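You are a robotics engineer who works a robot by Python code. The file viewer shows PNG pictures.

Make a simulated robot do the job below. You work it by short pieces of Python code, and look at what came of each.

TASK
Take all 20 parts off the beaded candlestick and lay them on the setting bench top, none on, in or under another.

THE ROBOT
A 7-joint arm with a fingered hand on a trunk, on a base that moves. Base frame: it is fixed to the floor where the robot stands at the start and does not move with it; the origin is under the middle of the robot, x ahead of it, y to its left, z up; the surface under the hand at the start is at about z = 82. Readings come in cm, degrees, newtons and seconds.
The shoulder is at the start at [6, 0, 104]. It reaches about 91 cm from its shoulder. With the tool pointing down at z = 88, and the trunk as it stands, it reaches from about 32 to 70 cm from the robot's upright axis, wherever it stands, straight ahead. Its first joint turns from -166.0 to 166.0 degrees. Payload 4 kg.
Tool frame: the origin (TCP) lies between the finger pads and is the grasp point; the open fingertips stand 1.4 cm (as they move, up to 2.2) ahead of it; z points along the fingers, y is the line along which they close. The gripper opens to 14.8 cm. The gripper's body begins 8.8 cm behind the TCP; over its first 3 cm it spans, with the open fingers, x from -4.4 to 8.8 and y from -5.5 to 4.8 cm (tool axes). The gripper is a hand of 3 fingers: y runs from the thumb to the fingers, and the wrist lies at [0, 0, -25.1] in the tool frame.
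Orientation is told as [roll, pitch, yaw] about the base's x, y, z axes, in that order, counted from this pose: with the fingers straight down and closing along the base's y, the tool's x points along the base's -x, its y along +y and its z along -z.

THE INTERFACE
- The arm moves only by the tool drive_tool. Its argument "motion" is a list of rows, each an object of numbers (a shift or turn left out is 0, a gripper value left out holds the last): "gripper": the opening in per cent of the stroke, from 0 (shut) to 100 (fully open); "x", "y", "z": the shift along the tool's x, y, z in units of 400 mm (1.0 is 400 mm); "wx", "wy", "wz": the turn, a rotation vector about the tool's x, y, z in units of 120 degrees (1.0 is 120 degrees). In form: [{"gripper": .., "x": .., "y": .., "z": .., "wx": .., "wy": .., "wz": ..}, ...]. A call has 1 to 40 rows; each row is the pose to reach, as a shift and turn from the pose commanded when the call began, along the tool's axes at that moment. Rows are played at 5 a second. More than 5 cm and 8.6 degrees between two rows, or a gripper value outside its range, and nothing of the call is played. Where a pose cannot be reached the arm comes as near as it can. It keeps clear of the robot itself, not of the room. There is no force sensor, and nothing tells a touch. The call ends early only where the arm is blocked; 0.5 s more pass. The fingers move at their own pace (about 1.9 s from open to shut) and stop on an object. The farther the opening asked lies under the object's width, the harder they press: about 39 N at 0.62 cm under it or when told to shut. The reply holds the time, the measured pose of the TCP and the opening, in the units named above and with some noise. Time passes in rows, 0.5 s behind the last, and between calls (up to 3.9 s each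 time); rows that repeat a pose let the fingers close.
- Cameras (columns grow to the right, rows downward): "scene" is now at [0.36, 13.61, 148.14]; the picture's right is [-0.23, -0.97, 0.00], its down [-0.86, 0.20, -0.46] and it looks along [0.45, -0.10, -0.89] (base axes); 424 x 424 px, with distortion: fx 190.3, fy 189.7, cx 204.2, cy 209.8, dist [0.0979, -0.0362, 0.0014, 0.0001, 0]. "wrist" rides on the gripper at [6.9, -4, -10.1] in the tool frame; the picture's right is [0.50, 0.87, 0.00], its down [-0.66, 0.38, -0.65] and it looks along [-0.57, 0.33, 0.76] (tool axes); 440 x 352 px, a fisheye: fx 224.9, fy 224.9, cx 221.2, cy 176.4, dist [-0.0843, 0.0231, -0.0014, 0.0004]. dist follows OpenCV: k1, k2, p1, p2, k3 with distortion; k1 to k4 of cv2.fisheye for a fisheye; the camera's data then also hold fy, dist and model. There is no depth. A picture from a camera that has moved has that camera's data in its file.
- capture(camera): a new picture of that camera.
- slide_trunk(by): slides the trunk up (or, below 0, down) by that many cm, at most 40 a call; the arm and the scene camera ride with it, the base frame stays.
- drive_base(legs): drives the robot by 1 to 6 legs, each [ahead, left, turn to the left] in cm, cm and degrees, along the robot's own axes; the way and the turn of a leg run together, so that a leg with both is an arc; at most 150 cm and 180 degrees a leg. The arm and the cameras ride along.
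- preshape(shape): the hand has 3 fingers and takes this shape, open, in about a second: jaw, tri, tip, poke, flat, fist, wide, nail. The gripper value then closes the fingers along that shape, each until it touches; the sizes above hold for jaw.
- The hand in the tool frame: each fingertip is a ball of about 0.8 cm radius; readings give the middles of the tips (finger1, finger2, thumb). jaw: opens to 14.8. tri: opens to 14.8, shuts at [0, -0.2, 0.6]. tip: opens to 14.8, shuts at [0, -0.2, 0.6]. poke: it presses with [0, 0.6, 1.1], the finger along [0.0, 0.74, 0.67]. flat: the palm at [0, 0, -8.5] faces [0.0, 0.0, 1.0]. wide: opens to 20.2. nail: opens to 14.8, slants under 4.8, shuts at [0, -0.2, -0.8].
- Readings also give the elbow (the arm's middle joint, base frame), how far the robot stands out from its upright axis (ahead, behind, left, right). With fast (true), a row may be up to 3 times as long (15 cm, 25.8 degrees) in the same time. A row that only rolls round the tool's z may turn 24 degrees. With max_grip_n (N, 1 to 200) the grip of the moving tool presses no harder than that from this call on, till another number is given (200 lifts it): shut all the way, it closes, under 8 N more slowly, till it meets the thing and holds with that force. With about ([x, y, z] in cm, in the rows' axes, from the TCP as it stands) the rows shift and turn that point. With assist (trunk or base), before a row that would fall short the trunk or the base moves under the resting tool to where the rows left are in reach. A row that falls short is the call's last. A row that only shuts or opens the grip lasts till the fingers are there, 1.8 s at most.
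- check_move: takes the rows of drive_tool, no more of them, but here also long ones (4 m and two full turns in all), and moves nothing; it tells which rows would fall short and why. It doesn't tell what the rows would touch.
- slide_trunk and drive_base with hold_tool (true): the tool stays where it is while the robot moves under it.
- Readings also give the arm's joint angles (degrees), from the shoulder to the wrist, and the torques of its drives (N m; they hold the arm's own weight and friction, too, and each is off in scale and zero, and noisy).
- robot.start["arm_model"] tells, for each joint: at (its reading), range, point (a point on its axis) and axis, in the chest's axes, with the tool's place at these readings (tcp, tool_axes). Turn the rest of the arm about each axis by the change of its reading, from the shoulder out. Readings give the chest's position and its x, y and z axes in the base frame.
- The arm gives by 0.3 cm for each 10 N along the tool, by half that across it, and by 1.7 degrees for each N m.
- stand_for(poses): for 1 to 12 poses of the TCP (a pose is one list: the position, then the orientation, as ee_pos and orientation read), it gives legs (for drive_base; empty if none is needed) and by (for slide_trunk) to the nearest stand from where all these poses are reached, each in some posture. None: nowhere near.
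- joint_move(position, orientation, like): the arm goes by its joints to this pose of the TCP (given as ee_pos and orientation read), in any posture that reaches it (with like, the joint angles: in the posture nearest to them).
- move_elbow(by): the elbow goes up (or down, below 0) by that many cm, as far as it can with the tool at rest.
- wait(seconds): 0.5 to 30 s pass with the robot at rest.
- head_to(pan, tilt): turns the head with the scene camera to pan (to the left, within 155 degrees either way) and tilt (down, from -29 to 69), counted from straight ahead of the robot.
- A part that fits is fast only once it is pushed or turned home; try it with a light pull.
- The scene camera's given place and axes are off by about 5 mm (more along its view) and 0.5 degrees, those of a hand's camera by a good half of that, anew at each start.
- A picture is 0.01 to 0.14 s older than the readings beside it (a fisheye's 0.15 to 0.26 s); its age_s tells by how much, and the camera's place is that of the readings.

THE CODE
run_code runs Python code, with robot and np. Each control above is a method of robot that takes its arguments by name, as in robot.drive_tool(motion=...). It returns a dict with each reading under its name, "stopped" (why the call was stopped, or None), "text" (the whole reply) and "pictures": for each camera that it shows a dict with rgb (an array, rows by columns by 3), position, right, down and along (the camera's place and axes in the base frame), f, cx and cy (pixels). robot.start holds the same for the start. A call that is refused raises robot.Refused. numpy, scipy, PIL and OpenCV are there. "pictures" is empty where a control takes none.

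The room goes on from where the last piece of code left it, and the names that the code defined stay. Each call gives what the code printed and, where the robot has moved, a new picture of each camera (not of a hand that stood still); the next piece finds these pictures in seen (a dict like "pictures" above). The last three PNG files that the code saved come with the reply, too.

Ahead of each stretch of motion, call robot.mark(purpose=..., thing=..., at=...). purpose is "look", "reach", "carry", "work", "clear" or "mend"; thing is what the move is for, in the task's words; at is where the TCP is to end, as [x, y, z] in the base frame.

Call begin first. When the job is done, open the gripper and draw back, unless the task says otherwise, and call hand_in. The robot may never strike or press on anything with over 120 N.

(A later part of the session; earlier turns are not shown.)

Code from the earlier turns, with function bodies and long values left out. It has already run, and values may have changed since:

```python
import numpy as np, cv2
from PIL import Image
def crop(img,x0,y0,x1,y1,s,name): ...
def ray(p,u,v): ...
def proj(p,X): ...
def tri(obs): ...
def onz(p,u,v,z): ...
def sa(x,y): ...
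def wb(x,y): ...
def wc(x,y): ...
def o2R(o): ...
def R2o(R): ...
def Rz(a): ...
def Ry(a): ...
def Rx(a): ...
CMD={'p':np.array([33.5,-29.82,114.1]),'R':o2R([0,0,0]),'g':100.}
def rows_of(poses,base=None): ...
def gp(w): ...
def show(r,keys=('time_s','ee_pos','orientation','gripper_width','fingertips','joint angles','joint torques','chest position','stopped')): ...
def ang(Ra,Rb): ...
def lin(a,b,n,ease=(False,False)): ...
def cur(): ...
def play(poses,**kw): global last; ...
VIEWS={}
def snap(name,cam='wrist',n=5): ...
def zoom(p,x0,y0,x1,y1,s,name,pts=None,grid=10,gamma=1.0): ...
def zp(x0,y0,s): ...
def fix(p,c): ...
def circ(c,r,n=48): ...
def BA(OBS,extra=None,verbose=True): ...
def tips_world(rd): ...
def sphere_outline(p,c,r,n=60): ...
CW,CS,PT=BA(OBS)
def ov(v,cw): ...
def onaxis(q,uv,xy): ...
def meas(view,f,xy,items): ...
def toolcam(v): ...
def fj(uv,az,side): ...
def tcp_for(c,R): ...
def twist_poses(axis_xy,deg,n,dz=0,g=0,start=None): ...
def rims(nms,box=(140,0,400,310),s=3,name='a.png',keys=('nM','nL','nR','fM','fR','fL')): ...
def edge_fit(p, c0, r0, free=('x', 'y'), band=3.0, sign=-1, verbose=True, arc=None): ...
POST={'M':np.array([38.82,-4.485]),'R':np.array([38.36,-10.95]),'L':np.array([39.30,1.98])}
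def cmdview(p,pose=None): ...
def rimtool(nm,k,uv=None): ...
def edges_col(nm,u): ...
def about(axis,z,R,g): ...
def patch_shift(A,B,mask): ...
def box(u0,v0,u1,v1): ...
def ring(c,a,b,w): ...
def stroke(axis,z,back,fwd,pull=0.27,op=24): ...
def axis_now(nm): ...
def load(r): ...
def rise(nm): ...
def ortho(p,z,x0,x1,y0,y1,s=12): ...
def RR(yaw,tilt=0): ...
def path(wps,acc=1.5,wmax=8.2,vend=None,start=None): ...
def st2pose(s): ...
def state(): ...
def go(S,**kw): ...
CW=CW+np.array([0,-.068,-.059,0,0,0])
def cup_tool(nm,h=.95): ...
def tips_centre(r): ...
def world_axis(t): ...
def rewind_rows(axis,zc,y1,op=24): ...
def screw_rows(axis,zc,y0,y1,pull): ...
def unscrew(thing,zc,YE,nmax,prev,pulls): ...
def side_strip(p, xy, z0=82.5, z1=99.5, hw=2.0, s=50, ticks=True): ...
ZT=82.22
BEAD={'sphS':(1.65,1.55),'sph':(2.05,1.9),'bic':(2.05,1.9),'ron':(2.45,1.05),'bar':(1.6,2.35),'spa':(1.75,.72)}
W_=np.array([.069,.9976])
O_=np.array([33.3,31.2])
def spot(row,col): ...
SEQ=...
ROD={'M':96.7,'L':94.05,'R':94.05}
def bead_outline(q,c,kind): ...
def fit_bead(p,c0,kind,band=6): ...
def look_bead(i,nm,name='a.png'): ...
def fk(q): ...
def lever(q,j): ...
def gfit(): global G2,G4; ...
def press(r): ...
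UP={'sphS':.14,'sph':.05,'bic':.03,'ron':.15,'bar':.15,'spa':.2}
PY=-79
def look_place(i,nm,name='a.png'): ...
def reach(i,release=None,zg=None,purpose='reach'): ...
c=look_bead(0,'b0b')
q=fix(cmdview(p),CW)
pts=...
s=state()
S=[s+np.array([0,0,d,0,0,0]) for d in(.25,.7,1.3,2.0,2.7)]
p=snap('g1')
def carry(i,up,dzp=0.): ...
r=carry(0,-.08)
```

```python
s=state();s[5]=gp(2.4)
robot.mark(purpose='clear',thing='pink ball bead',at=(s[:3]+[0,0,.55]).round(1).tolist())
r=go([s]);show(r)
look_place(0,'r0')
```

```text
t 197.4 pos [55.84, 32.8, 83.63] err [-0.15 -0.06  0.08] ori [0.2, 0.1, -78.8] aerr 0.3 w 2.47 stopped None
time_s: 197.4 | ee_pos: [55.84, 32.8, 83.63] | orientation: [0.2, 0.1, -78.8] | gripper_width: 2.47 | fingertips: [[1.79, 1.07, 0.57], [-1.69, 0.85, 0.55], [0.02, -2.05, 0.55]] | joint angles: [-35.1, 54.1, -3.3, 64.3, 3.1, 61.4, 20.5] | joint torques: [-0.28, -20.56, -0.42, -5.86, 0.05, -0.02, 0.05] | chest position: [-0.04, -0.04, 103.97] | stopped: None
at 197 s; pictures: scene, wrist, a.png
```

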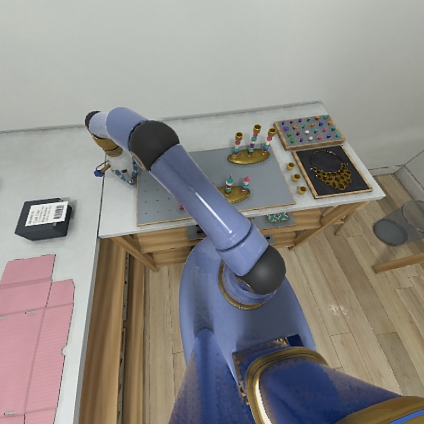

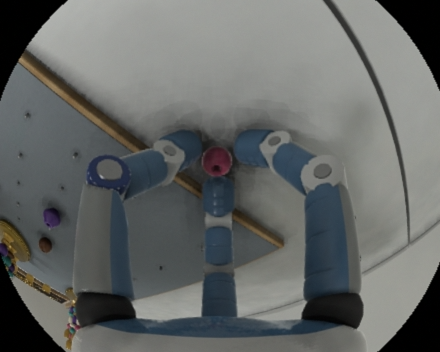

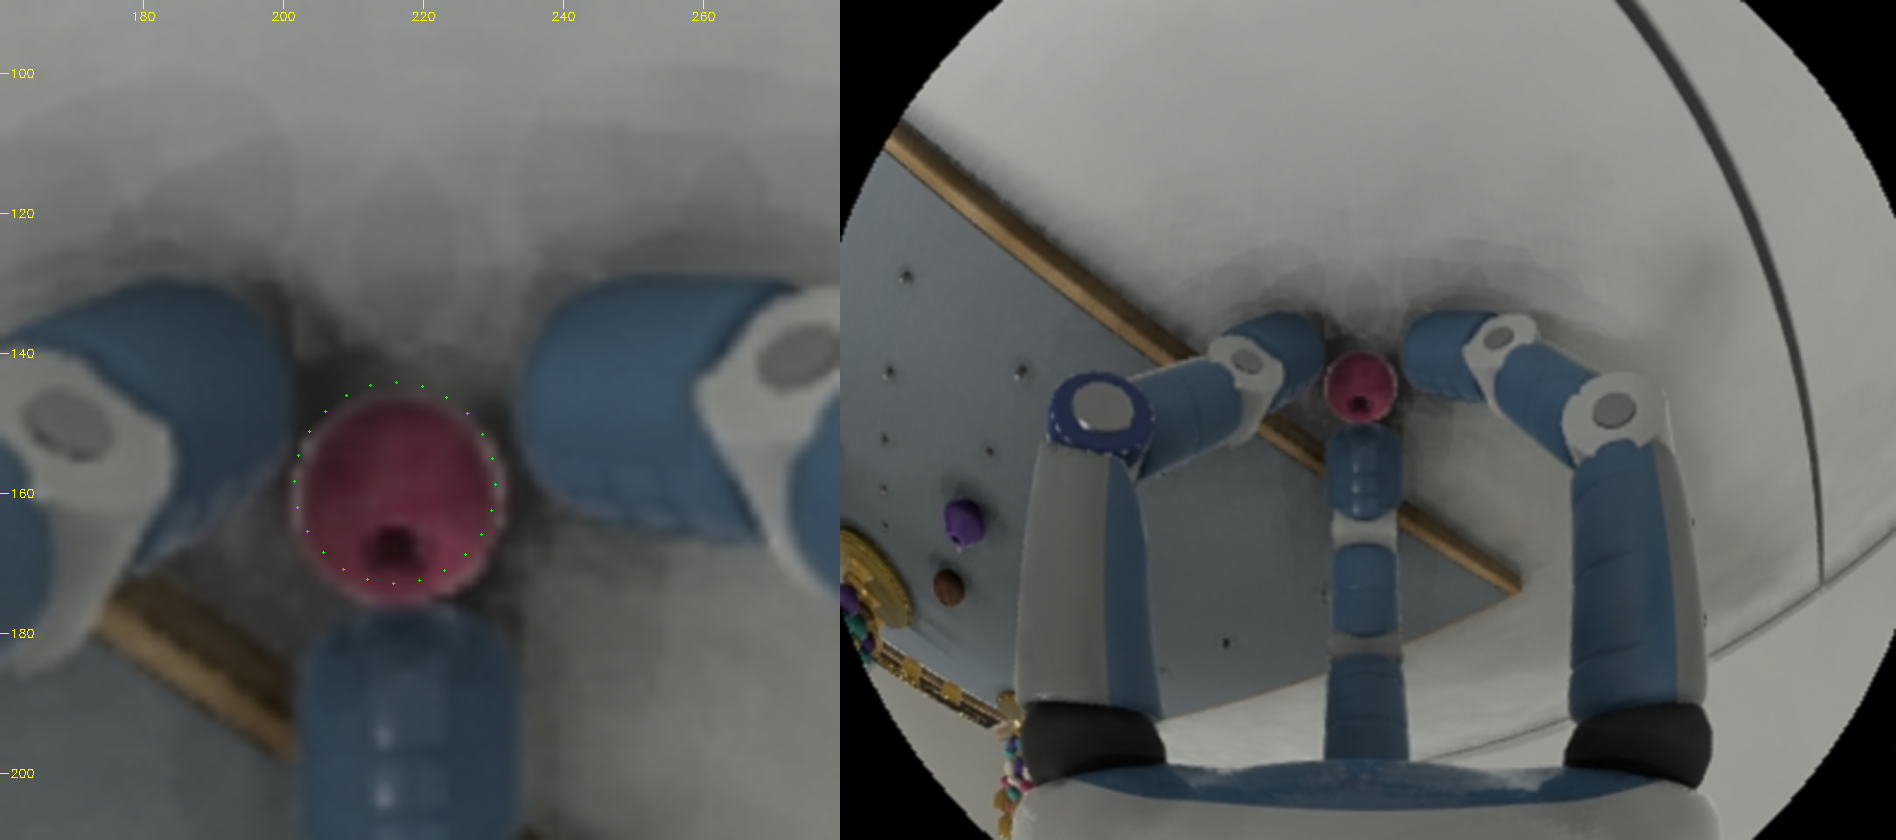

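```python
UP.update(sph=0.,bic=0.,ron=.08,bar=.1,spa=.12)
def reach(i,purpose='reach'):
    post,name,kind,zb,sp=SEQ[i];op=gp(BEAD[kind][0]+1.3);s=state();xy=POST[post];zg=zb+UP[kind]
    ztop={'L':96.6,'M':99.2,'R':99.4}[post];f=(s[1]-10)/(s[1]-xy[1])
    ps,S=path([(s[:3]+[0,0,1.2],s[3],0,s[5],.9,0),(s[:3]+[0,0,7.5],s[3],0,s[5],2.6,4.2),([*(s[:2]+(xy-s[:2])*f),ztop],s[3]+(-94-s[3])*f,0,op,4.7,4),([*xy,ztop],-94,0,op,4.6,1.6),([*xy,zg+.4],-94,0,op,1.9,0),([*xy,zg],-94,0,op,.4,0)],start=s,vend=.15)
    robot.mark(purpose=purpose,thing=name,at=[*xy.round(1),round(zg+.55,1)])
    return go(list(S)+[S[-1]])
def panel(p,pts=None,box=(165,105,270,205),s=5): return zoom(p,*box,s,None,pts,gamma=.8,grid=0)
def cycle(i,do_reach=True,force=8):
    post,name,kind,zb,sp=SEQ[i];d=BEAD[kind][0];pan=[]
    if do_reach: reach(i)
    p=snap(f'b{i}');c,q=fit_bead(p,[*POST[post],zb],kind);off=c[:2]-state()[:2];print(name,'at',c.round(2),'off',off.round(2))
    pan.append(panel(p,[(*u,(0,255,0)) for u in bead_outline(q,c,kind)[::2]]))
    def out():
        while len(pan)<3: pan.append(np.zeros_like(pan[0]))
        Image.fromarray(np.hstack(pan)).save(f'c{i%3}.png')
    if np.linalg.norm(off)>.4: out();print('LARGE OFFSET');return False
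    s=state();S=[]
    if np.linalg.norm(off)>.1: s[:2]+=off*.8;S.append(s.copy())
    POST[post]=POST[post]+off*.5
    s[5]=0;r=go(S+[s],max_grip_n=force);w=r['gripper_width']
    print('  tips',r['fingertips'],'press',press(r))
    pan.append(panel(snap(f'g{i}')))
    if not d-.75<w<d+.2: out();print('GRIP?',w);return False
    r=carry(i,UP[kind]);pr=press(r)
    if r['gripper_width']<d-.85: pan.append(panel(snap(f'p{i}')));out();print('LOST');return False
    snap(f'p{i}')
    s=state();s[5]=gp(d+.75);robot.mark(purpose='clear',thing=name,at=(s[:3]+[0,0,.55]).round(1).tolist());r=go([s])
    pan.append(panel(snap(f'r{i}')));out();return True
POST['M']=np.array([38.42,-4.55])
print(cycle(1))
```

```text
t 201.4 pos [38.55, -4.48, 94.2] err [-0.09  0.13  0.08] ori [0.1, -0.1, -94.1] aerr 0.17 w 3.34 stopped None
teal bicone bead at [38.52 -4.51 93.57] off [0.1  0.04]
t 202.7 pos [38.5, -4.47, 94.2] err [-0.22  0.1   0.08] ori [0.1, -0.1, -94.1] aerr 0.17 w 1.74 stopped None
  tips [[1.35, 0.81, 0.49], [-1.46, 0.79, 0.61], [-0.02, -1.71, 0.64]] press (np.float64(-1.2), np.float64(-2.2))
t 207.1 pos [56.3, 36.9, 83.78] err [0.04 0.15 0.06] ori [-0.1, 0.0, -78.9] aerr 0.14 w 0.0 stopped None
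rows 21 press (np.float64(-0.2), np.float64(0.6)) tips [[0.61, 0.41, 0.63], [-0.61, 0.42, 0.61], [-0.02, -0.69, 0.59]] q [-37.1, 60.1, -2.2, 51.9, 2.1, 68.1, 24.2]
LOST
False
at 207 s; pictures: scene, wrist, c1.png
```

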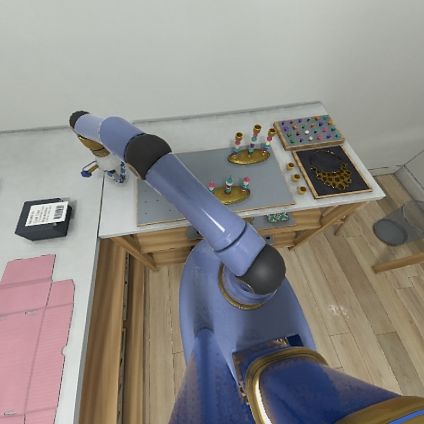

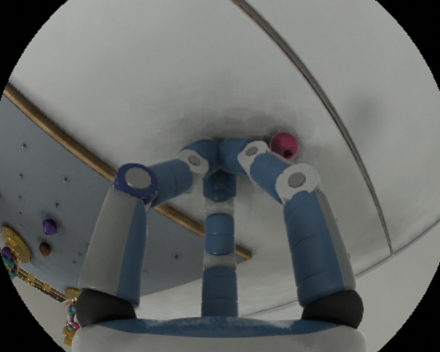

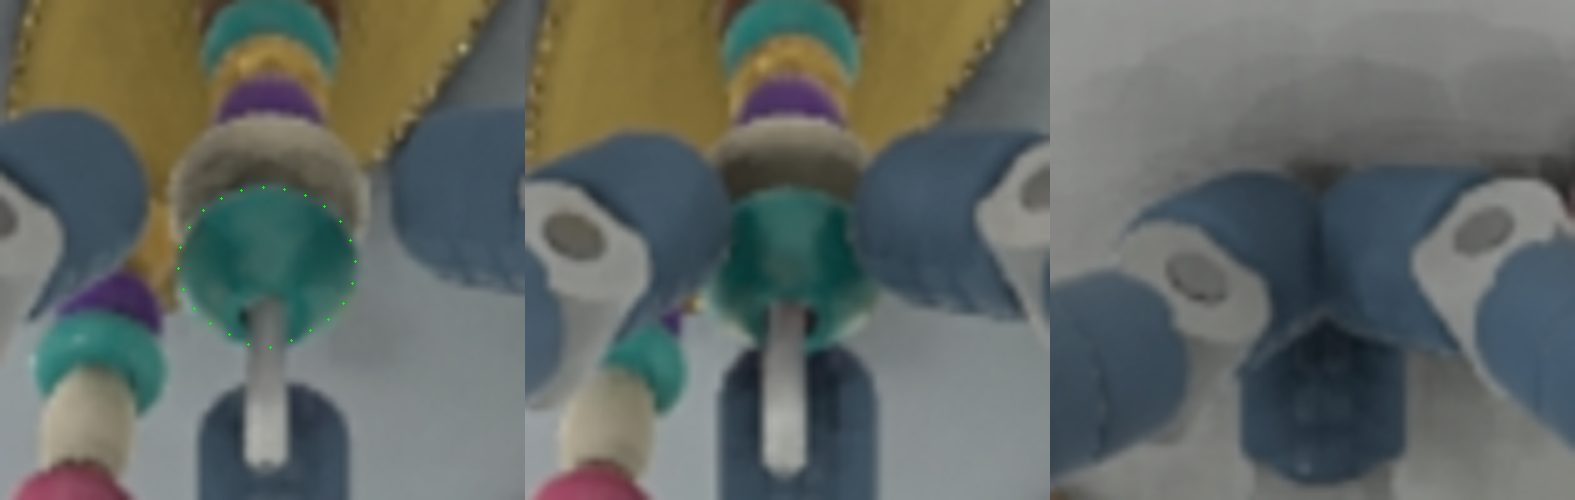

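```python
s=snap('s41','scene',n=8)
a=zoom(VIEWS['s40'],195,160,265,210,11,None);b=zoom(s,195,160,265,210,11,None)
Image.fromarray(np.hstack([a,b])).save('a.png')
p=snap('p1b');q=fix(cmdview(p),CW);print(onz(q,285,146,83.0),state())
Image.fromarray(np.hstack([zoom(p,130,100,330,230,4,None,gamma=.8,grid=20),zoom(VIEWS['p1'],130,100,330,230,4,None,gamma=.8,grid=20)])).save('b.png')
Image.fromarray(np.hstack([zoom(s,85,140,165,240,8,None,grid=20),zoom(seen['scene'],85,140,165,240,8,None,grid=20)])).save('c.png')
```

```text
[58.56 39.96 83.  ] [ 56.03638  36.74426  83.17    -79.        0.        0.     ]
at 207 s; pictures: a.png, b.png, c.png
```

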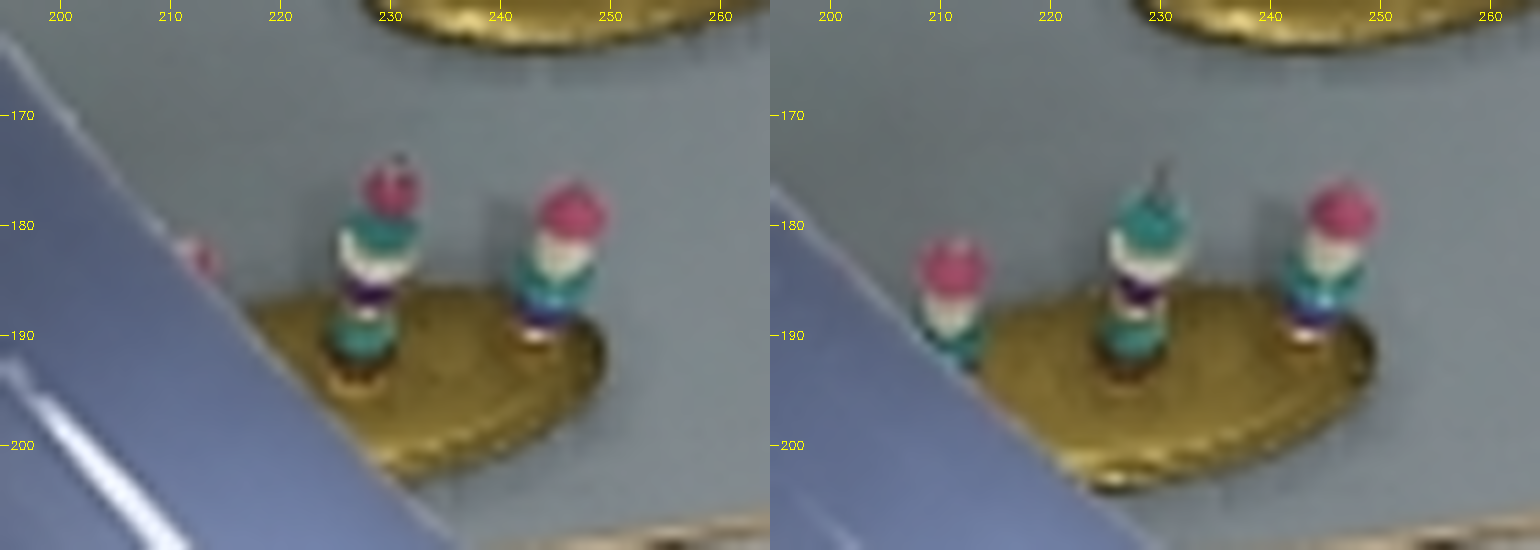

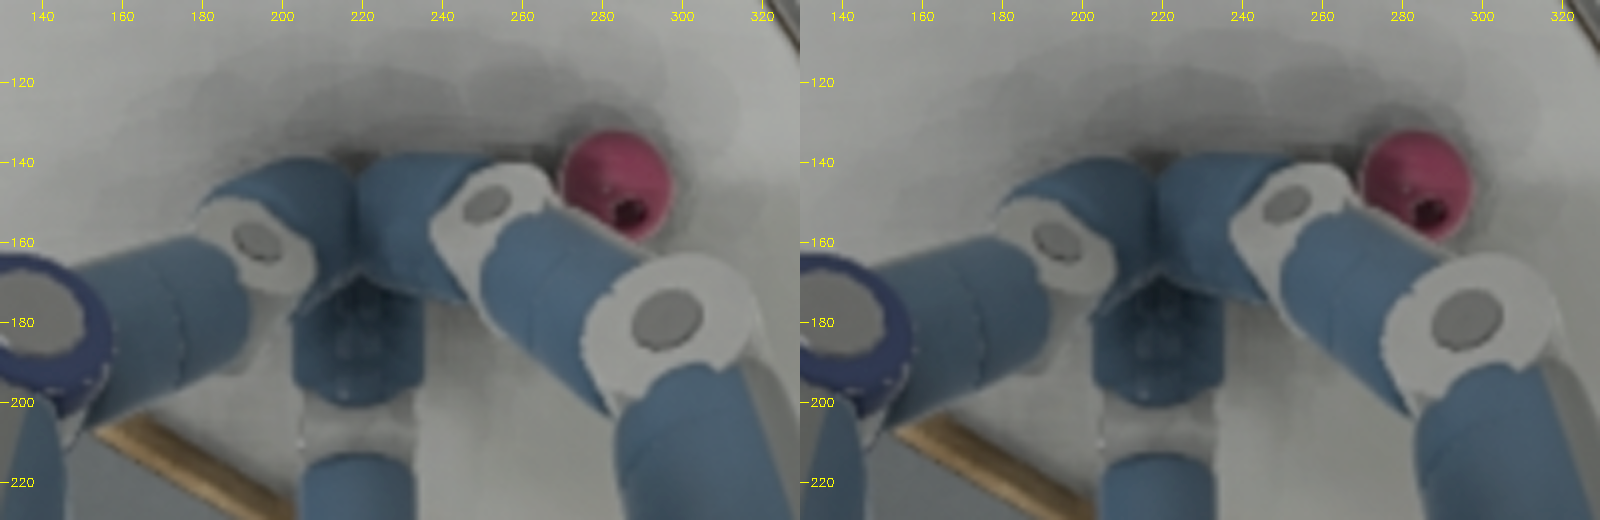

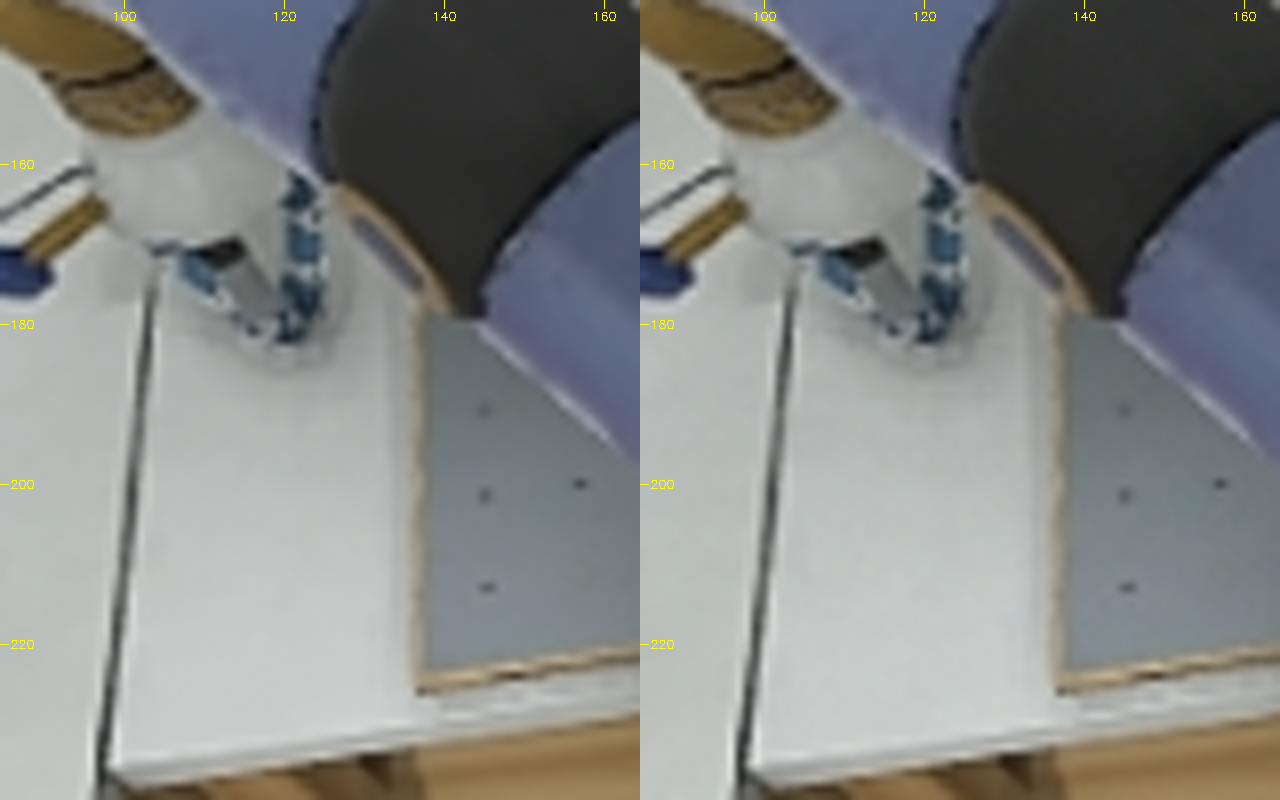

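```python
PLACED={'pink ball bead':(58.56,39.96,'sphS')}
UP['bic']=-.15
i=1;post,name,kind,zb,sp=SEQ[i]
def reach(i,purpose='reach'):
    post,name,kind,zb,sp=SEQ[i];op=gp(BEAD[kind][0]+1.3);s=state();xy=POST[post];zg=zb+UP[kind]
    ztop={'L':96.6,'M':99.2,'R':99.4}[post];f=(s[1]-10)/(s[1]-xy[1])
    ps,S=path([(s[:3]+[0,0,1.8],s[3],0,s[5],.7,0),(s[:3]+[0,0,8],s[3],0,s[5],2.6,4.),([*(s[:2]+(xy-s[:2])*f),ztop],s[3]+(-94-s[3])*f,0,op,4.7,4),([*xy,ztop],-94,0,op,4.6,1.6),([*xy,zg+.4],-94,0,op,1.9,0),([*xy,zg],-94,0,op,.4,0)],start=s,vend=.15,acc=1.2)
    robot.mark(purpose=purpose,thing=name,at=[*xy.round(1),round(zg+.55,1)])
    return go(list(S)+[S[-1]])
reach(1,'mend')
p=snap('b1');c,q=fit_bead(p,[*POST[post],zb],kind);off=c[:2]-state()[:2];print(c,off)
pan=[panel(p,[(*u,(0,255,0)) for u in bead_outline(q,c,kind)[::2]])]
s=state();S=[]
if np.linalg.norm(off)>.1: s[:2]+=off*.8;S.append(s.copy())
s[5]=0;r=go(S+[s],max_grip_n=14);show(r);print(press(r));pan.append(panel(snap('g1')))
robot.mark(purpose='carry',thing=name,at=[*spot(*sp).round(1),83.7])
r=go([s+np.array([0,0,d,0,0,0]) for d in(.25,.7,1.3)]);show(r);print(press(r));pan.append(panel(snap('g1b')))
Image.fromarray(np.hstack(pan)).save('a.png')
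```

```text
t 211.4 pos [38.5, -4.61, 94.02] err [-0.19 -0.02  0.05] ori [0.0, -0.1, -93.8] aerr 0.22 w 3.46 stopped None
[38.63 -4.45 93.57] [0.16 0.08]
t 212.8 pos [38.61, -4.51, 93.83] err [-0.2   0.01 -0.14] ori [0.1, -0.1, -93.8] aerr 0.25 w 1.85 stopped None
time_s: 212.8 | ee_pos: [38.61, -4.51, 93.83] | orientation: [0.1, -0.1, -93.8] | gripper_width: 1.85 | fingertips: [[1.3, 0.64, 0.55], [-1.22, 0.82, 0.51], [-0.06, -1.81, 0.42]] | joint angles: [-9.1, 4.4, -17.6, 126.9, 1.6, 48.9, -5.7] | joint torques: [-0.17, -8.32, -0.33, -5.42, 0.09, -0.19, 0.07] | chest position: [-0.05, -0.05, 104.02] | stopped: None
(np.float64(-0.9), np.float64(-0.9))
t 213.9 pos [38.79, -4.5, 95.27] err [-0.02  0.02  0.  ] ori [0.0, -0.1, -93.9] aerr 0.14 w 1.82 stopped None
time_s: 213.9 | ee_pos: [38.79, -4.5, 95.27] | orientation: [0.0, -0.1, -93.9] | gripper_width: 1.82 | fingertips: [[1.2, 0.68, 0.46], [-1.26, 0.61, 0.53], [-0.02, -1.71, 0.57]] | joint angles: [-9.3, 3.1, -17.5, 125.5, 1.1, 51.5, -5.0] | joint torques: [-0.04, -8.85, -0.41, -7.05, 0.17, -0.67, 0.03] | chest position: [-0.06, -0.06, 104.03] | stopped: None
(np.float64(-3.2), np.float64(-6.2))
at 214 s; pictures: scene, wrist, a.png
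```

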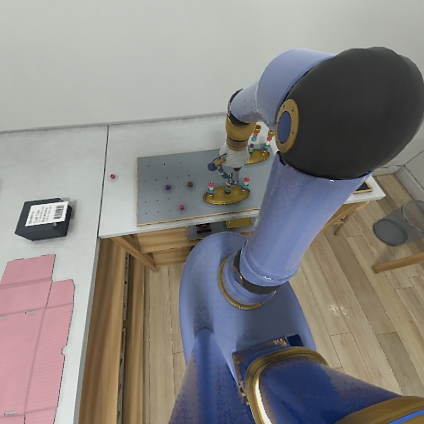

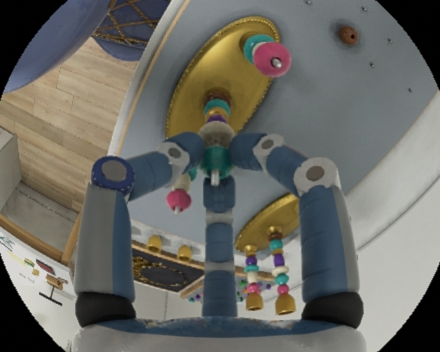

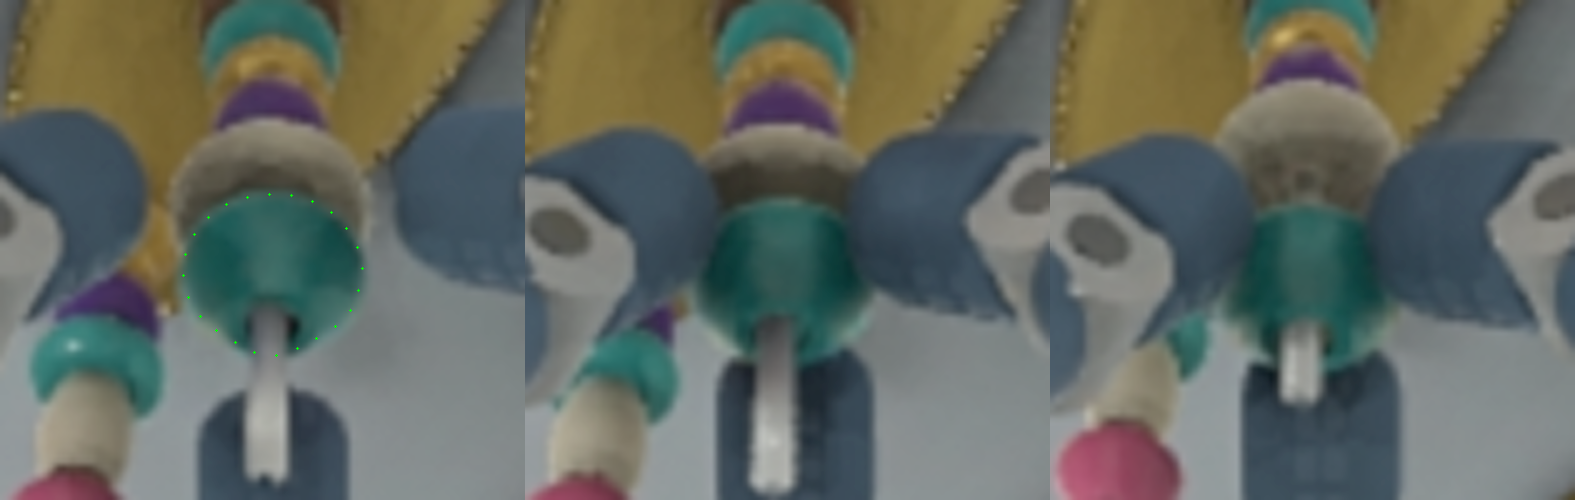

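```python
s=state();s[0]-=.13
r=go([s+np.array([0,0,d,0,0,0]) for d in(.3,.9,1.6,2.4,3.2)]);show(r);print(press(r))
p=snap('g1c');zoom(p,160,90,280,210,7,'a.png',None,gamma=.7)
```

```text
t 215.3 pos [38.74, -4.56, 98.46] err [ 0.06 -0.04 -0.01] ori [0.1, -0.1, -93.8] aerr 0.25 w 1.81 stopped None
time_s: 215.3 | ee_pos: [38.74, -4.56, 98.46] | orientation: [0.1, -0.1, -93.8] | gripper_width: 1.81 | fingertips: [[1.28, 0.76, 0.52], [-1.32, 0.76, 0.48], [-0.02, -1.71, 0.57]] | joint angles: [-9.4, 0.0, -17.2, 122.3, -0.1, 57.6, -3.9] | joint torques: [-0.14, -6.93, -0.28, -5.49, 0.07, 0.02, 0.02] | chest position: [-0.05, -0.05, 104.03] | stopped: None
(np.float64(1.1), np.float64(0.7))
at 215 s; pictures: scene, wrist, a.png
```

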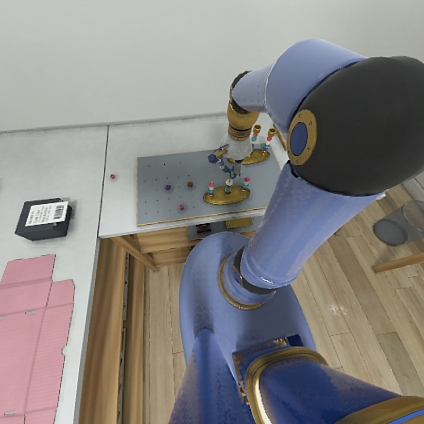

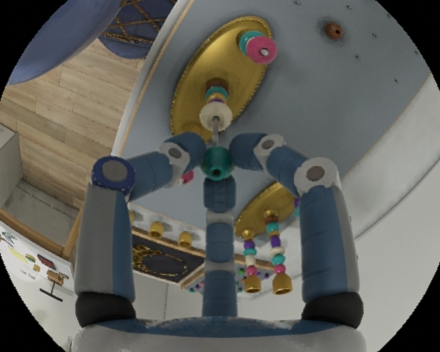

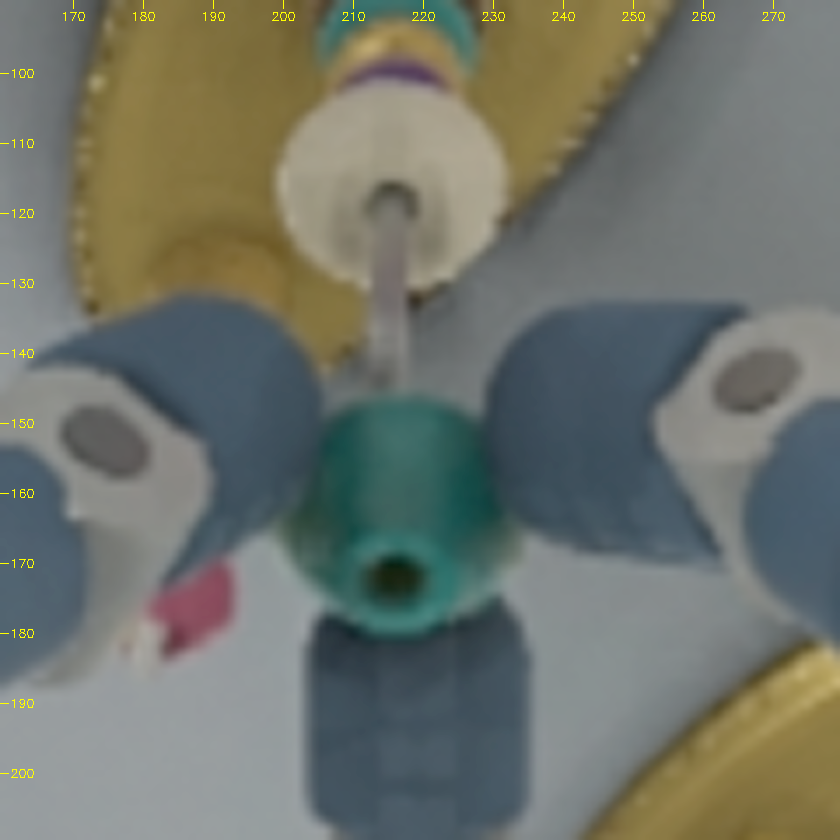

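```python
SEQ[1]=SEQ[1][:4]+((5,'A'),);SEQ[2]=SEQ[2][:4]+((5,'B'),)
def clearance(d,yaw,w,zp):
    rho=w/2+.68;best=9
    for a in(yaw+270,yaw+150,yaw+30):
        e=np.array([np.cos(np.radians(a)),np.sin(np.radians(a))])
        for t in np.linspace(0,1,6):
            xy=d+e*(rho+1.45*t);z=zp+2.4*t;rad=.85+.15*t
            for x,y,k in PLACED.values():
                D,h=BEAD[k];dr=max(np.linalg.norm(xy-[x,y])-D/2,0);dz=max(z-(ZT+h),0);best=min(best,np.hypot(dr,dz)-rad)
            best=min(best,np.hypot(max((xy-O_)@W_,0),max(z-83.25,0))-rad+.25)
    return best
def best_yaw(d,w,zp):
    ys=np.arange(-130,-44,3.);sc=[min(clearance(d,y,w,zp),1.0)-.002*abs(y+94) for y in ys];y=ys[int(np.argmax(sc))];return y,clearance(d,y,w,zp)
REL=1.35
def carry(i,up,dzp=0.):
    post,name,kind,zb,sp=SEQ[i];h=BEAD[kind][1];s=state();xy=s[:2]
    zp=ZT+max(h/2+up,.78)+dzp;d=spot(*sp);PY,cl=best_yaw(d,BEAD[kind][0]+REL,zp)
    ztop=max(s[2],99.3 if post=='R' else 0,96.8)
    y1=6. if post!='L' else 8.
    f=(y1-xy[1])/(d[1]-xy[1])
    w=[([*(xy+(d-xy)*f),ztop-.3],s[3]+(PY-s[3])*f,0,0,4.6,3),([*d,zp+6.5],PY,0,0,4.7,4),([*d,zp+.9],PY,0,0,2.2,0),([*d,zp],PY,0,0,.45,0)]
    ps,S=path(w,vend=.12)
    robot.mark(purpose='carry',thing=name,at=[*d.round(1),round(zp+.55,1)])
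    r=go(list(S)+[S[-1]]);print('  yaw',PY,'clear',round(cl,2),'rows',len(S)+1,'press',press(r),'tips',r['fingertips']);return r
def release(i):
    post,name,kind,zb,sp=SEQ[i];s=state();s[5]=gp(BEAD[kind][0]+REL)
    robot.mark(purpose='clear',thing=name,at=(s[:3]+[0,0,.55]).round(1).tolist());r=go([s])
    p=snap(f'r{i}');c,q=fit_bead(p,[*s[:2],ZT+BEAD[kind][1]/2],kind);PLACED[f'{post} {name}']=(*c[:2],kind);print('  lies at',c.round(2),'off',(c[:2]-s[:2]).round(2));return p,c,q
r=carry(1,-.3);pan=[panel(snap('p1'))]
p,c,q=release(1);pan.append(panel(p,[(*u,(0,255,0)) for u in bead_outline(q,c,'bic')[::2]]))
Image.fromarray(np.hstack(pan)).save('a.png')
```

```text
t 218.9 pos [55.98, 32.94, 83.57] err [-0.01  0.04  0.02] ori [0.2, 0.1, -67.2] aerr 0.3 w 1.86 stopped None
  yaw -67.0 clear 1.08 rows 17 press (np.float64(-0.5), np.float64(0.6)) tips [[1.21, 0.88, 0.57], [-1.28, 0.92, 0.55], [0.03, -1.56, 0.48]]
t 220.1 pos [55.99, 32.93, 83.61] err [0.   0.03 0.06] ori [0.2, 0.1, -67.2] aerr 0.3 w 3.38 stopped None
  lies at [55.97 32.81 83.17] off [ 0.2  -0.04]
at 220 s; pictures: scene, wrist, a.png
```

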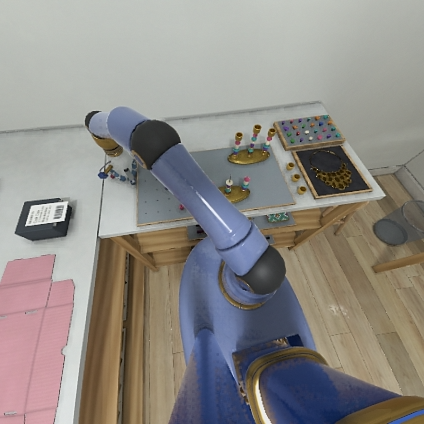

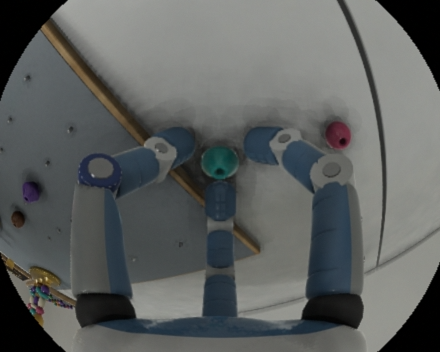

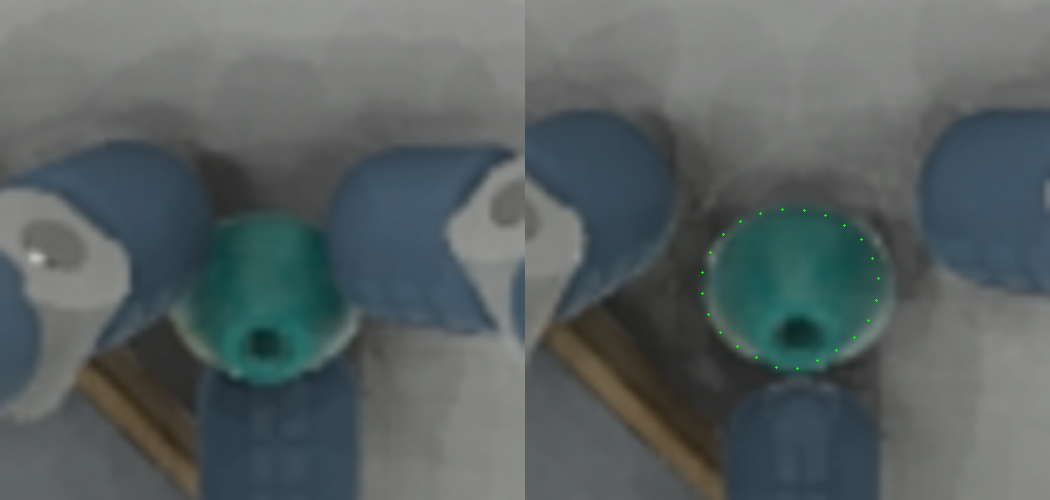

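```python
UP.update(sph=-.1,bic=-.12,ron=-.03,bar=.05,spa=.03)
FF=np.array([-.2,.03])
def side(r):
    T=r['joint torques'];q=r['joint angles'];fr=-(T[5]+.05)/.251;ft=(T[4]-.06)/(.251*np.sin(np.radians(q[5])))
    pts,axs,tcp=fk(q);d=(pts[5]-pts[3])[:2];d/=np.linalg.norm(d);return fr*d+ft*np.array([-d[1],d[0]])
def reach(i,purpose='reach',around=None):
    post,name,kind,zb,sp=SEQ[i];op=gp(BEAD[kind][0]+1.3);s=state();xy=POST[post];zg=zb+UP[kind]
    a=s[:3].copy()
    if around is not None:
        e=s[:2]-[6,0];e/=np.linalg.norm(e);a[:2]+=np.clip(.6*(np.array(around[:2])-s[:2]),-.25,.25)-.15*e
    ztop={'L':96.6,'M':99.2,'R':99.4}[post];f=(s[1]-10)/(s[1]-xy[1])
    ps,S=path([(a+[0,0,.35],s[3],0,s[5],.5,0),(a+[0,0,1.8],s[3],0,s[5],.8,0),(a+[0,0,8],s[3],0,s[5],2.6,4.),([*(s[:2]+(xy-s[:2])*f),ztop],s[3]+(-94-s[3])*f,0,op,4.7,4),([*xy,ztop],-94,0,op,4.6,1.6),([*xy,zg+.4],-94,0,op,1.9,0),([*xy,zg],-94,0,op,.4,0)],start=s,vend=.15,acc=1.2)
    robot.mark(purpose=purpose,thing=name,at=[*xy.round(1),round(zg+.55,1)])
    return go(list(S)+[S[-1]])
def carry(i,up,shift=(0,0),dzp=0.,first=False):
    post,name,kind,zb,sp=SEQ[i];h=BEAD[kind][1];s=state();xy=s[:2]+shift
    zp=ZT+max(h/2+up,.78)+dzp;d=spot(*sp);PY,cl=best_yaw(d,BEAD[kind][0]+REL,zp)
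    zoff=ROD[post]+h/2+up+.6;ztop=max(zoff+1.4,99.3 if post=='R' else 0,96.8)
    y1=6. if post!='L' else 8.
    f=(y1-xy[1])/(d[1]-xy[1])
    w=[([*xy,s[2]+.3],s[3],0,0,.4,0),([*xy,zoff],s[3],0,0,1.0,0),([*xy,ztop],s[3],0,0,2,min(ztop-zoff,2.5)),([*(xy+(d-xy)*f),ztop-.3],s[3]+(PY-s[3])*f,0,0,4.6,3),([*d,zp+6.5],PY,0,0,4.7,4),([*d,zp+.9],PY,0,0,2.2,0),([*d,zp],PY,0,0,.45,0)]
    ps,S=path(w,vend=.12,acc=1.2)
    robot.mark(purpose='carry',thing=name,at=[*d.round(1),round(zp+.55,1)])
    r=go(list(S)+[S[-1]]);print('  yaw',PY,'clear',round(cl,2),'rows',len(S)+1,'press',press(r),'tips',r['fingertips']);return r
LASTC=c
def cycle(i,do_reach=True,force=12,purpose='reach'):
    global LASTC
    post,name,kind,zb,sp=SEQ[i];d=BEAD[kind][0];pan=[]
    if do_reach: reach(i,purpose,LASTC)
    LASTC=None
    p=snap(f'b{i}');c,q=fit_bead(p,[*POST[post],zb],kind);off=c[:2]-state()[:2];print(name,'at',c.round(2),'off',off.round(2))
    pan.append(panel(p,[(*u,(0,255,0)) for u in bead_outline(q,c,kind)[::2]],s=4))
    def out():
        while len(pan)<4: pan.append(np.zeros_like(pan[0]))
        Image.fromarray(np.hstack(pan)).save(f'c{i%3}.png')
    if np.linalg.norm(off)>.45: out();print('LARGE OFFSET');return False
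    s=state();S=[]
    if np.linalg.norm(off)>.2: s[:2]+=off*.6;S.append(s.copy())
    POST[post]=POST[post]+off*.4
    s[5]=0;r=go(S+[s],max_grip_n=force);w=r['gripper_width'];F=side(r)
    print('  tips',r['fingertips'],'side',F.round(1))
    if not d-.75<w<d+.25: pan.append(panel(snap(f'g{i}'),s=4));out();print('GRIP?',w);return False
    robot.mark(purpose='carry',thing=name,at=[*spot(*sp).round(1),83.6])
    sh=FF-.05*F
    r=go([s+np.r_[sh*k,dz,0,0,0] for k,dz in((.7,.25),(1,.7),(1,1.3))]);F=side(r);pr=press(r)
    print('  shift',sh.round(2),'side',F.round(1),'press',pr);pan.append(panel(snap(f'g{i}'),s=4))
    if r['gripper_width']<w-.3 or pr[0]<-5: out();print('DRAG?');return False
    r=carry(i,UP[kind],shift=-.06*F);pan.append(panel(snap(f'p{i}'),s=4))
    if r['gripper_width']<d-.85: out();print('LOST');return False
    p,c,q=release(i);LASTC=c
    pan.append(panel(p,[(*u,(0,255,0)) for u in bead_outline(q,c,kind)[::2]],s=4));out();return True
POST['M']=np.array([38.53,-4.5])
print(cycle(2))
```

```text
t 224.6 pos [38.86, -4.7, 92.7] err [ 0.11 -0.14  0.08] ori [0.2, 0.1, -94.1] aerr 0.25 w 3.72 stopped None
white disc bead at [38.35 -4.38 92.1 ] off [-0.18  0.12]
t 226.2 pos [38.66, -4.61, 92.59] err [ 0.02 -0.13 -0.03] ori [0.2, 0.1, -94.1] aerr 0.25 w 2.24 stopped None
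  tips [[1.56, 0.79, 0.44], [-1.52, 0.89, 0.62], [0.01, -1.89, 0.65]] side [-0.3 -0. ]
t 227.3 pos [38.41, -4.41, 93.87] err [-0.04  0.04 -0.05] ori [0.3, 0.1, -94.1] aerr 0.33 w 2.24 stopped None
  shift [-0.19  0.03] side [-2.6  2.8] press (np.float64(-0.3), np.float64(2.5))
t 232.0 pos [56.04, 36.73, 83.53] err [-0.2  -0.11 -0.02] ori [-0.1, -0.1, -55.1] aerr 0.17 w 2.2 stopped None
  yaw -55.0 clear 1.07 rows 23 press (np.float64(-0.6), np.float64(1.2)) tips [[1.4, 1.0, 0.57], [-1.47, 1.01, 0.57], [0.04, -1.77, 0.53]]
t 233.5 pos [56.06, 36.73, 83.51] err [-0.18 -0.11 -0.04] ori [-0.1, -0.1, -55.1] aerr 0.17 w 3.64 stopped None
  lies at [56.34 36.66 82.74] off [ 0.3  -0.08]
True
at 234 s; pictures: scene, wrist, c2.png
```

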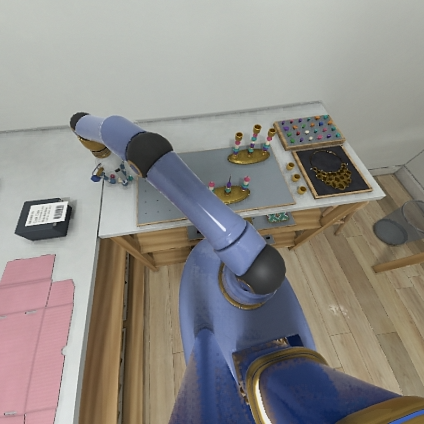

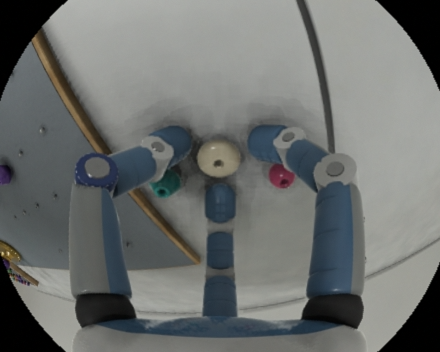

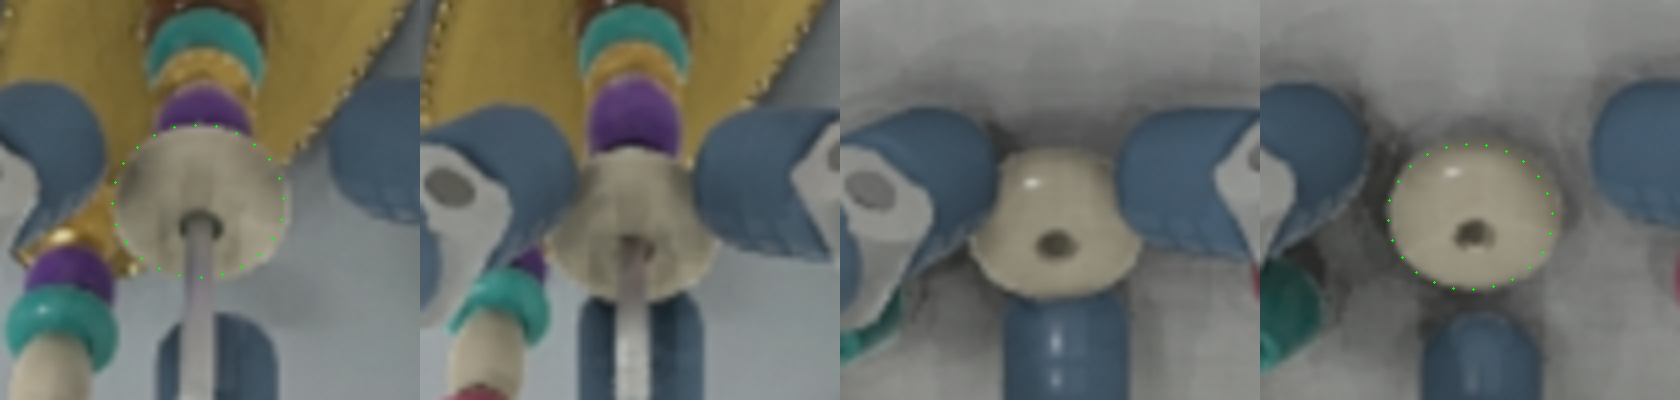

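```python
FF=np.array([0.,0.])
print(cycle(3))
```

```text
t 238.0 pos [38.69, -4.5, 90.97] err [ 0.02  0.01 -0.03] ori [0.0, -0.1, -94.1] aerr 0.14 w 2.83 stopped None
purple barrel bead at [38.48 -4.45 90.4 ] off [0.02 0.  ]
t 239.5 pos [38.39, -4.54, 91.07] err [-0.28 -0.03  0.07] ori [0.0, -0.1, -94.1] aerr 0.14 w 0.97 stopped None
  tips [[1.19, 0.57, 0.61], [-1.15, 0.67, 0.61], [0.0, -1.41, 0.58]] side [2.3 0.4]
t 240.6 pos [38.52, -4.49, 92.38] err [-0.04  0.04  0.08] ori [0.1, -0.1, -94.1] aerr 0.17 w 0.96 stopped None
  shift [-0.12 -0.02] side [ 0.4 -0.4] press (np.float64(-1.4), np.float64(-2.8))
t 245.7 pos [51.86, 33.28, 84.08] err [0.06 0.12 0.09] ori [0.1, 0.1, -76.1] aerr 0.17 w 1.11 stopped None
  yaw -76.0 clear 1.07 rows 24 press (np.float64(-0.1), np.float64(0.7)) tips [[1.13, 0.6, 0.53], [-1.18, 0.62, 0.54], [-0.03, -1.42, 0.64]]
t 247.2 pos [51.88, 33.28, 84.1] err [0.08 0.12 0.11] ori [0.2, 0.1, -76.1] aerr 0.25 w 3.01 stopped None
  lies at [51.84 33.14 83.4 ] off [0.26 0.  ]
True
at 247 s; pictures: scene, wrist, c0.png
```

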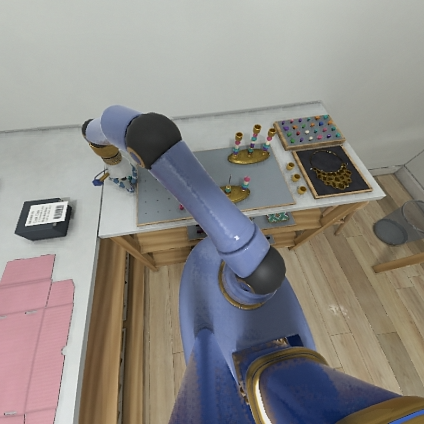

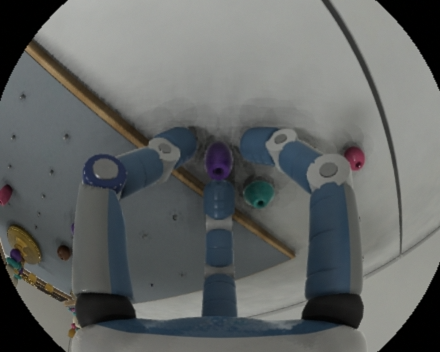

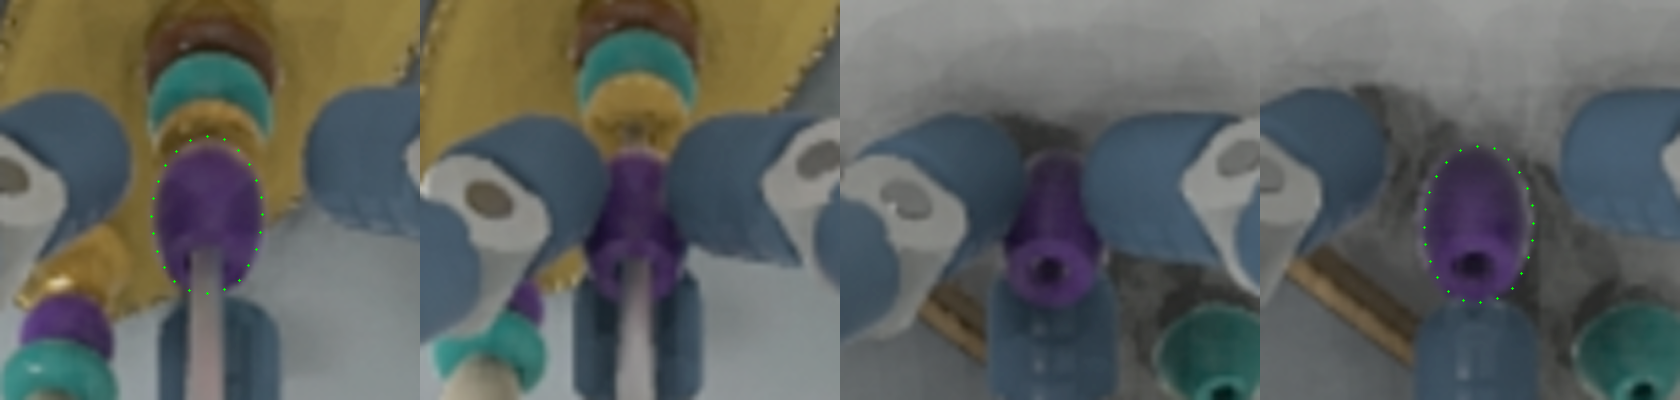

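```python
GC=np.array([0.02,-0.1,0.55])
for nm in('b1','b2','b3'):
    print(nm,fit_bead(VIEWS[nm],[38.85,2.0,92.55],'bic')[0].round(2),fit_bead(VIEWS[nm],[38.1,-10.95,92.55],'bic')[0].round(2))
POST['L']=np.mean([fit_bead(VIEWS[nm],[38.85,2.0,92.55],'bic')[0][:2] for nm in('b1','b2','b3')],0)
POST['R']=2*POST['M']-POST['L'];print(POST)
print(cycle(4))
```

```text
b1 [38.95  1.94 92.55] [ 38.22 -10.97  92.55]
b2 [38.67  2.12 92.55] [ 38.06 -10.79  92.55]
b3 [38.73  2.   92.55] [ 38.08 -10.63  92.55]
{'M': array([38.466, -4.452]), 'R': array([ 38.14866667, -10.924     ]), 'L': array([38.78333333,  2.02      ])}
t 250.7 pos [38.85, 2.17, 93.11] err [-0.03  0.18  0.13] ori [0.2, 0.1, -94.1] aerr 0.25 w 3.38 stopped None
pink bicone bead at [38.8   2.08 92.55] off [0.02 0.06]
t 252.0 pos [38.86, 2.15, 93.13] err [-0.02  0.16  0.15] ori [0.2, 0.1, -94.1] aerr 0.25 w 1.82 stopped None
  tips [[1.4, 0.79, 0.63], [-1.4, 0.75, 0.57], [0.0, -1.73, 0.63]] side [-0.4  0.1]
t 252.9 pos [38.77, 2.09, 94.26] err [-0.13  0.1  -0.02] ori [0.3, 0.1, -94.1] aerr 0.33 w 1.81 stopped None
  shift [ 0.02 -0.  ] side [-1.4 -0.3] press (np.float64(2.5), np.float64(0.5))
t 256.8 pos [51.87, 37.01, 83.55] err [-0.08 -0.02 -0.05] ori [0.2, -0.2, -82.2] aerr 0.35 w 0.03 stopped None
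  yaw -82.0 clear 0.66 rows 18 press (np.float64(0.3), np.float64(0.6)) tips [[0.47, 0.32, 0.6], [-0.57, 0.23, 0.53], [-0.03, -0.68, 0.6]]
LOST
False
at 257 s; pictures: scene, wrist, c1.png
```

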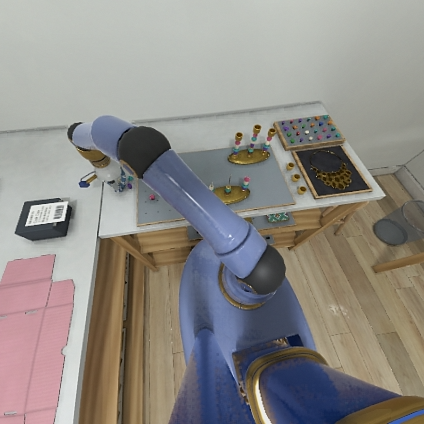

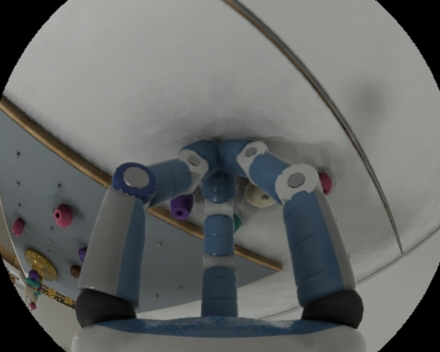

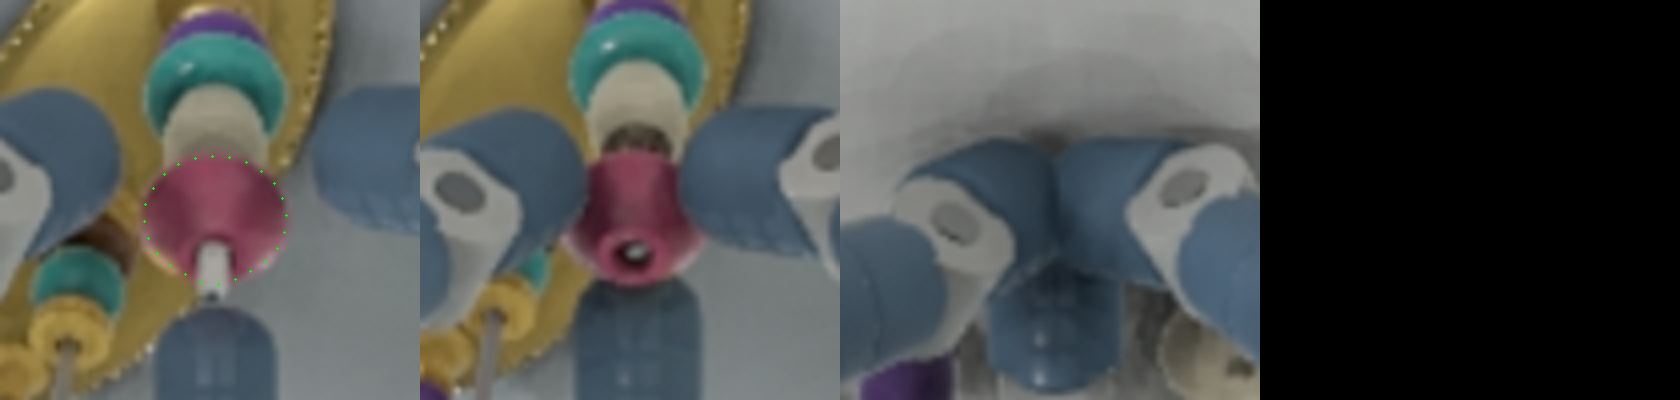

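```python
p=snap('m0',n=8);s=snap('s42','scene',n=8);q=fix(cmdview(p),CW)
zoom(p,0,130,130,300,7,'a.png',gamma=.7)
zoom(s,125,165,205,235,12,'b.png')
print(tri([(q,63,216),(fix(s,CS),153,198.5)]),onz(q,63,216,84.15))
Image.fromarray(ortho(q,83.4,30,56,12,36,35)).save('c.png')
```

```text
(array([43.68, 24.12, 83.77]), [0.34, 0.34]) [44.02 24.45 84.15]
at 257 s; pictures: a.png, b.png, c.png
```

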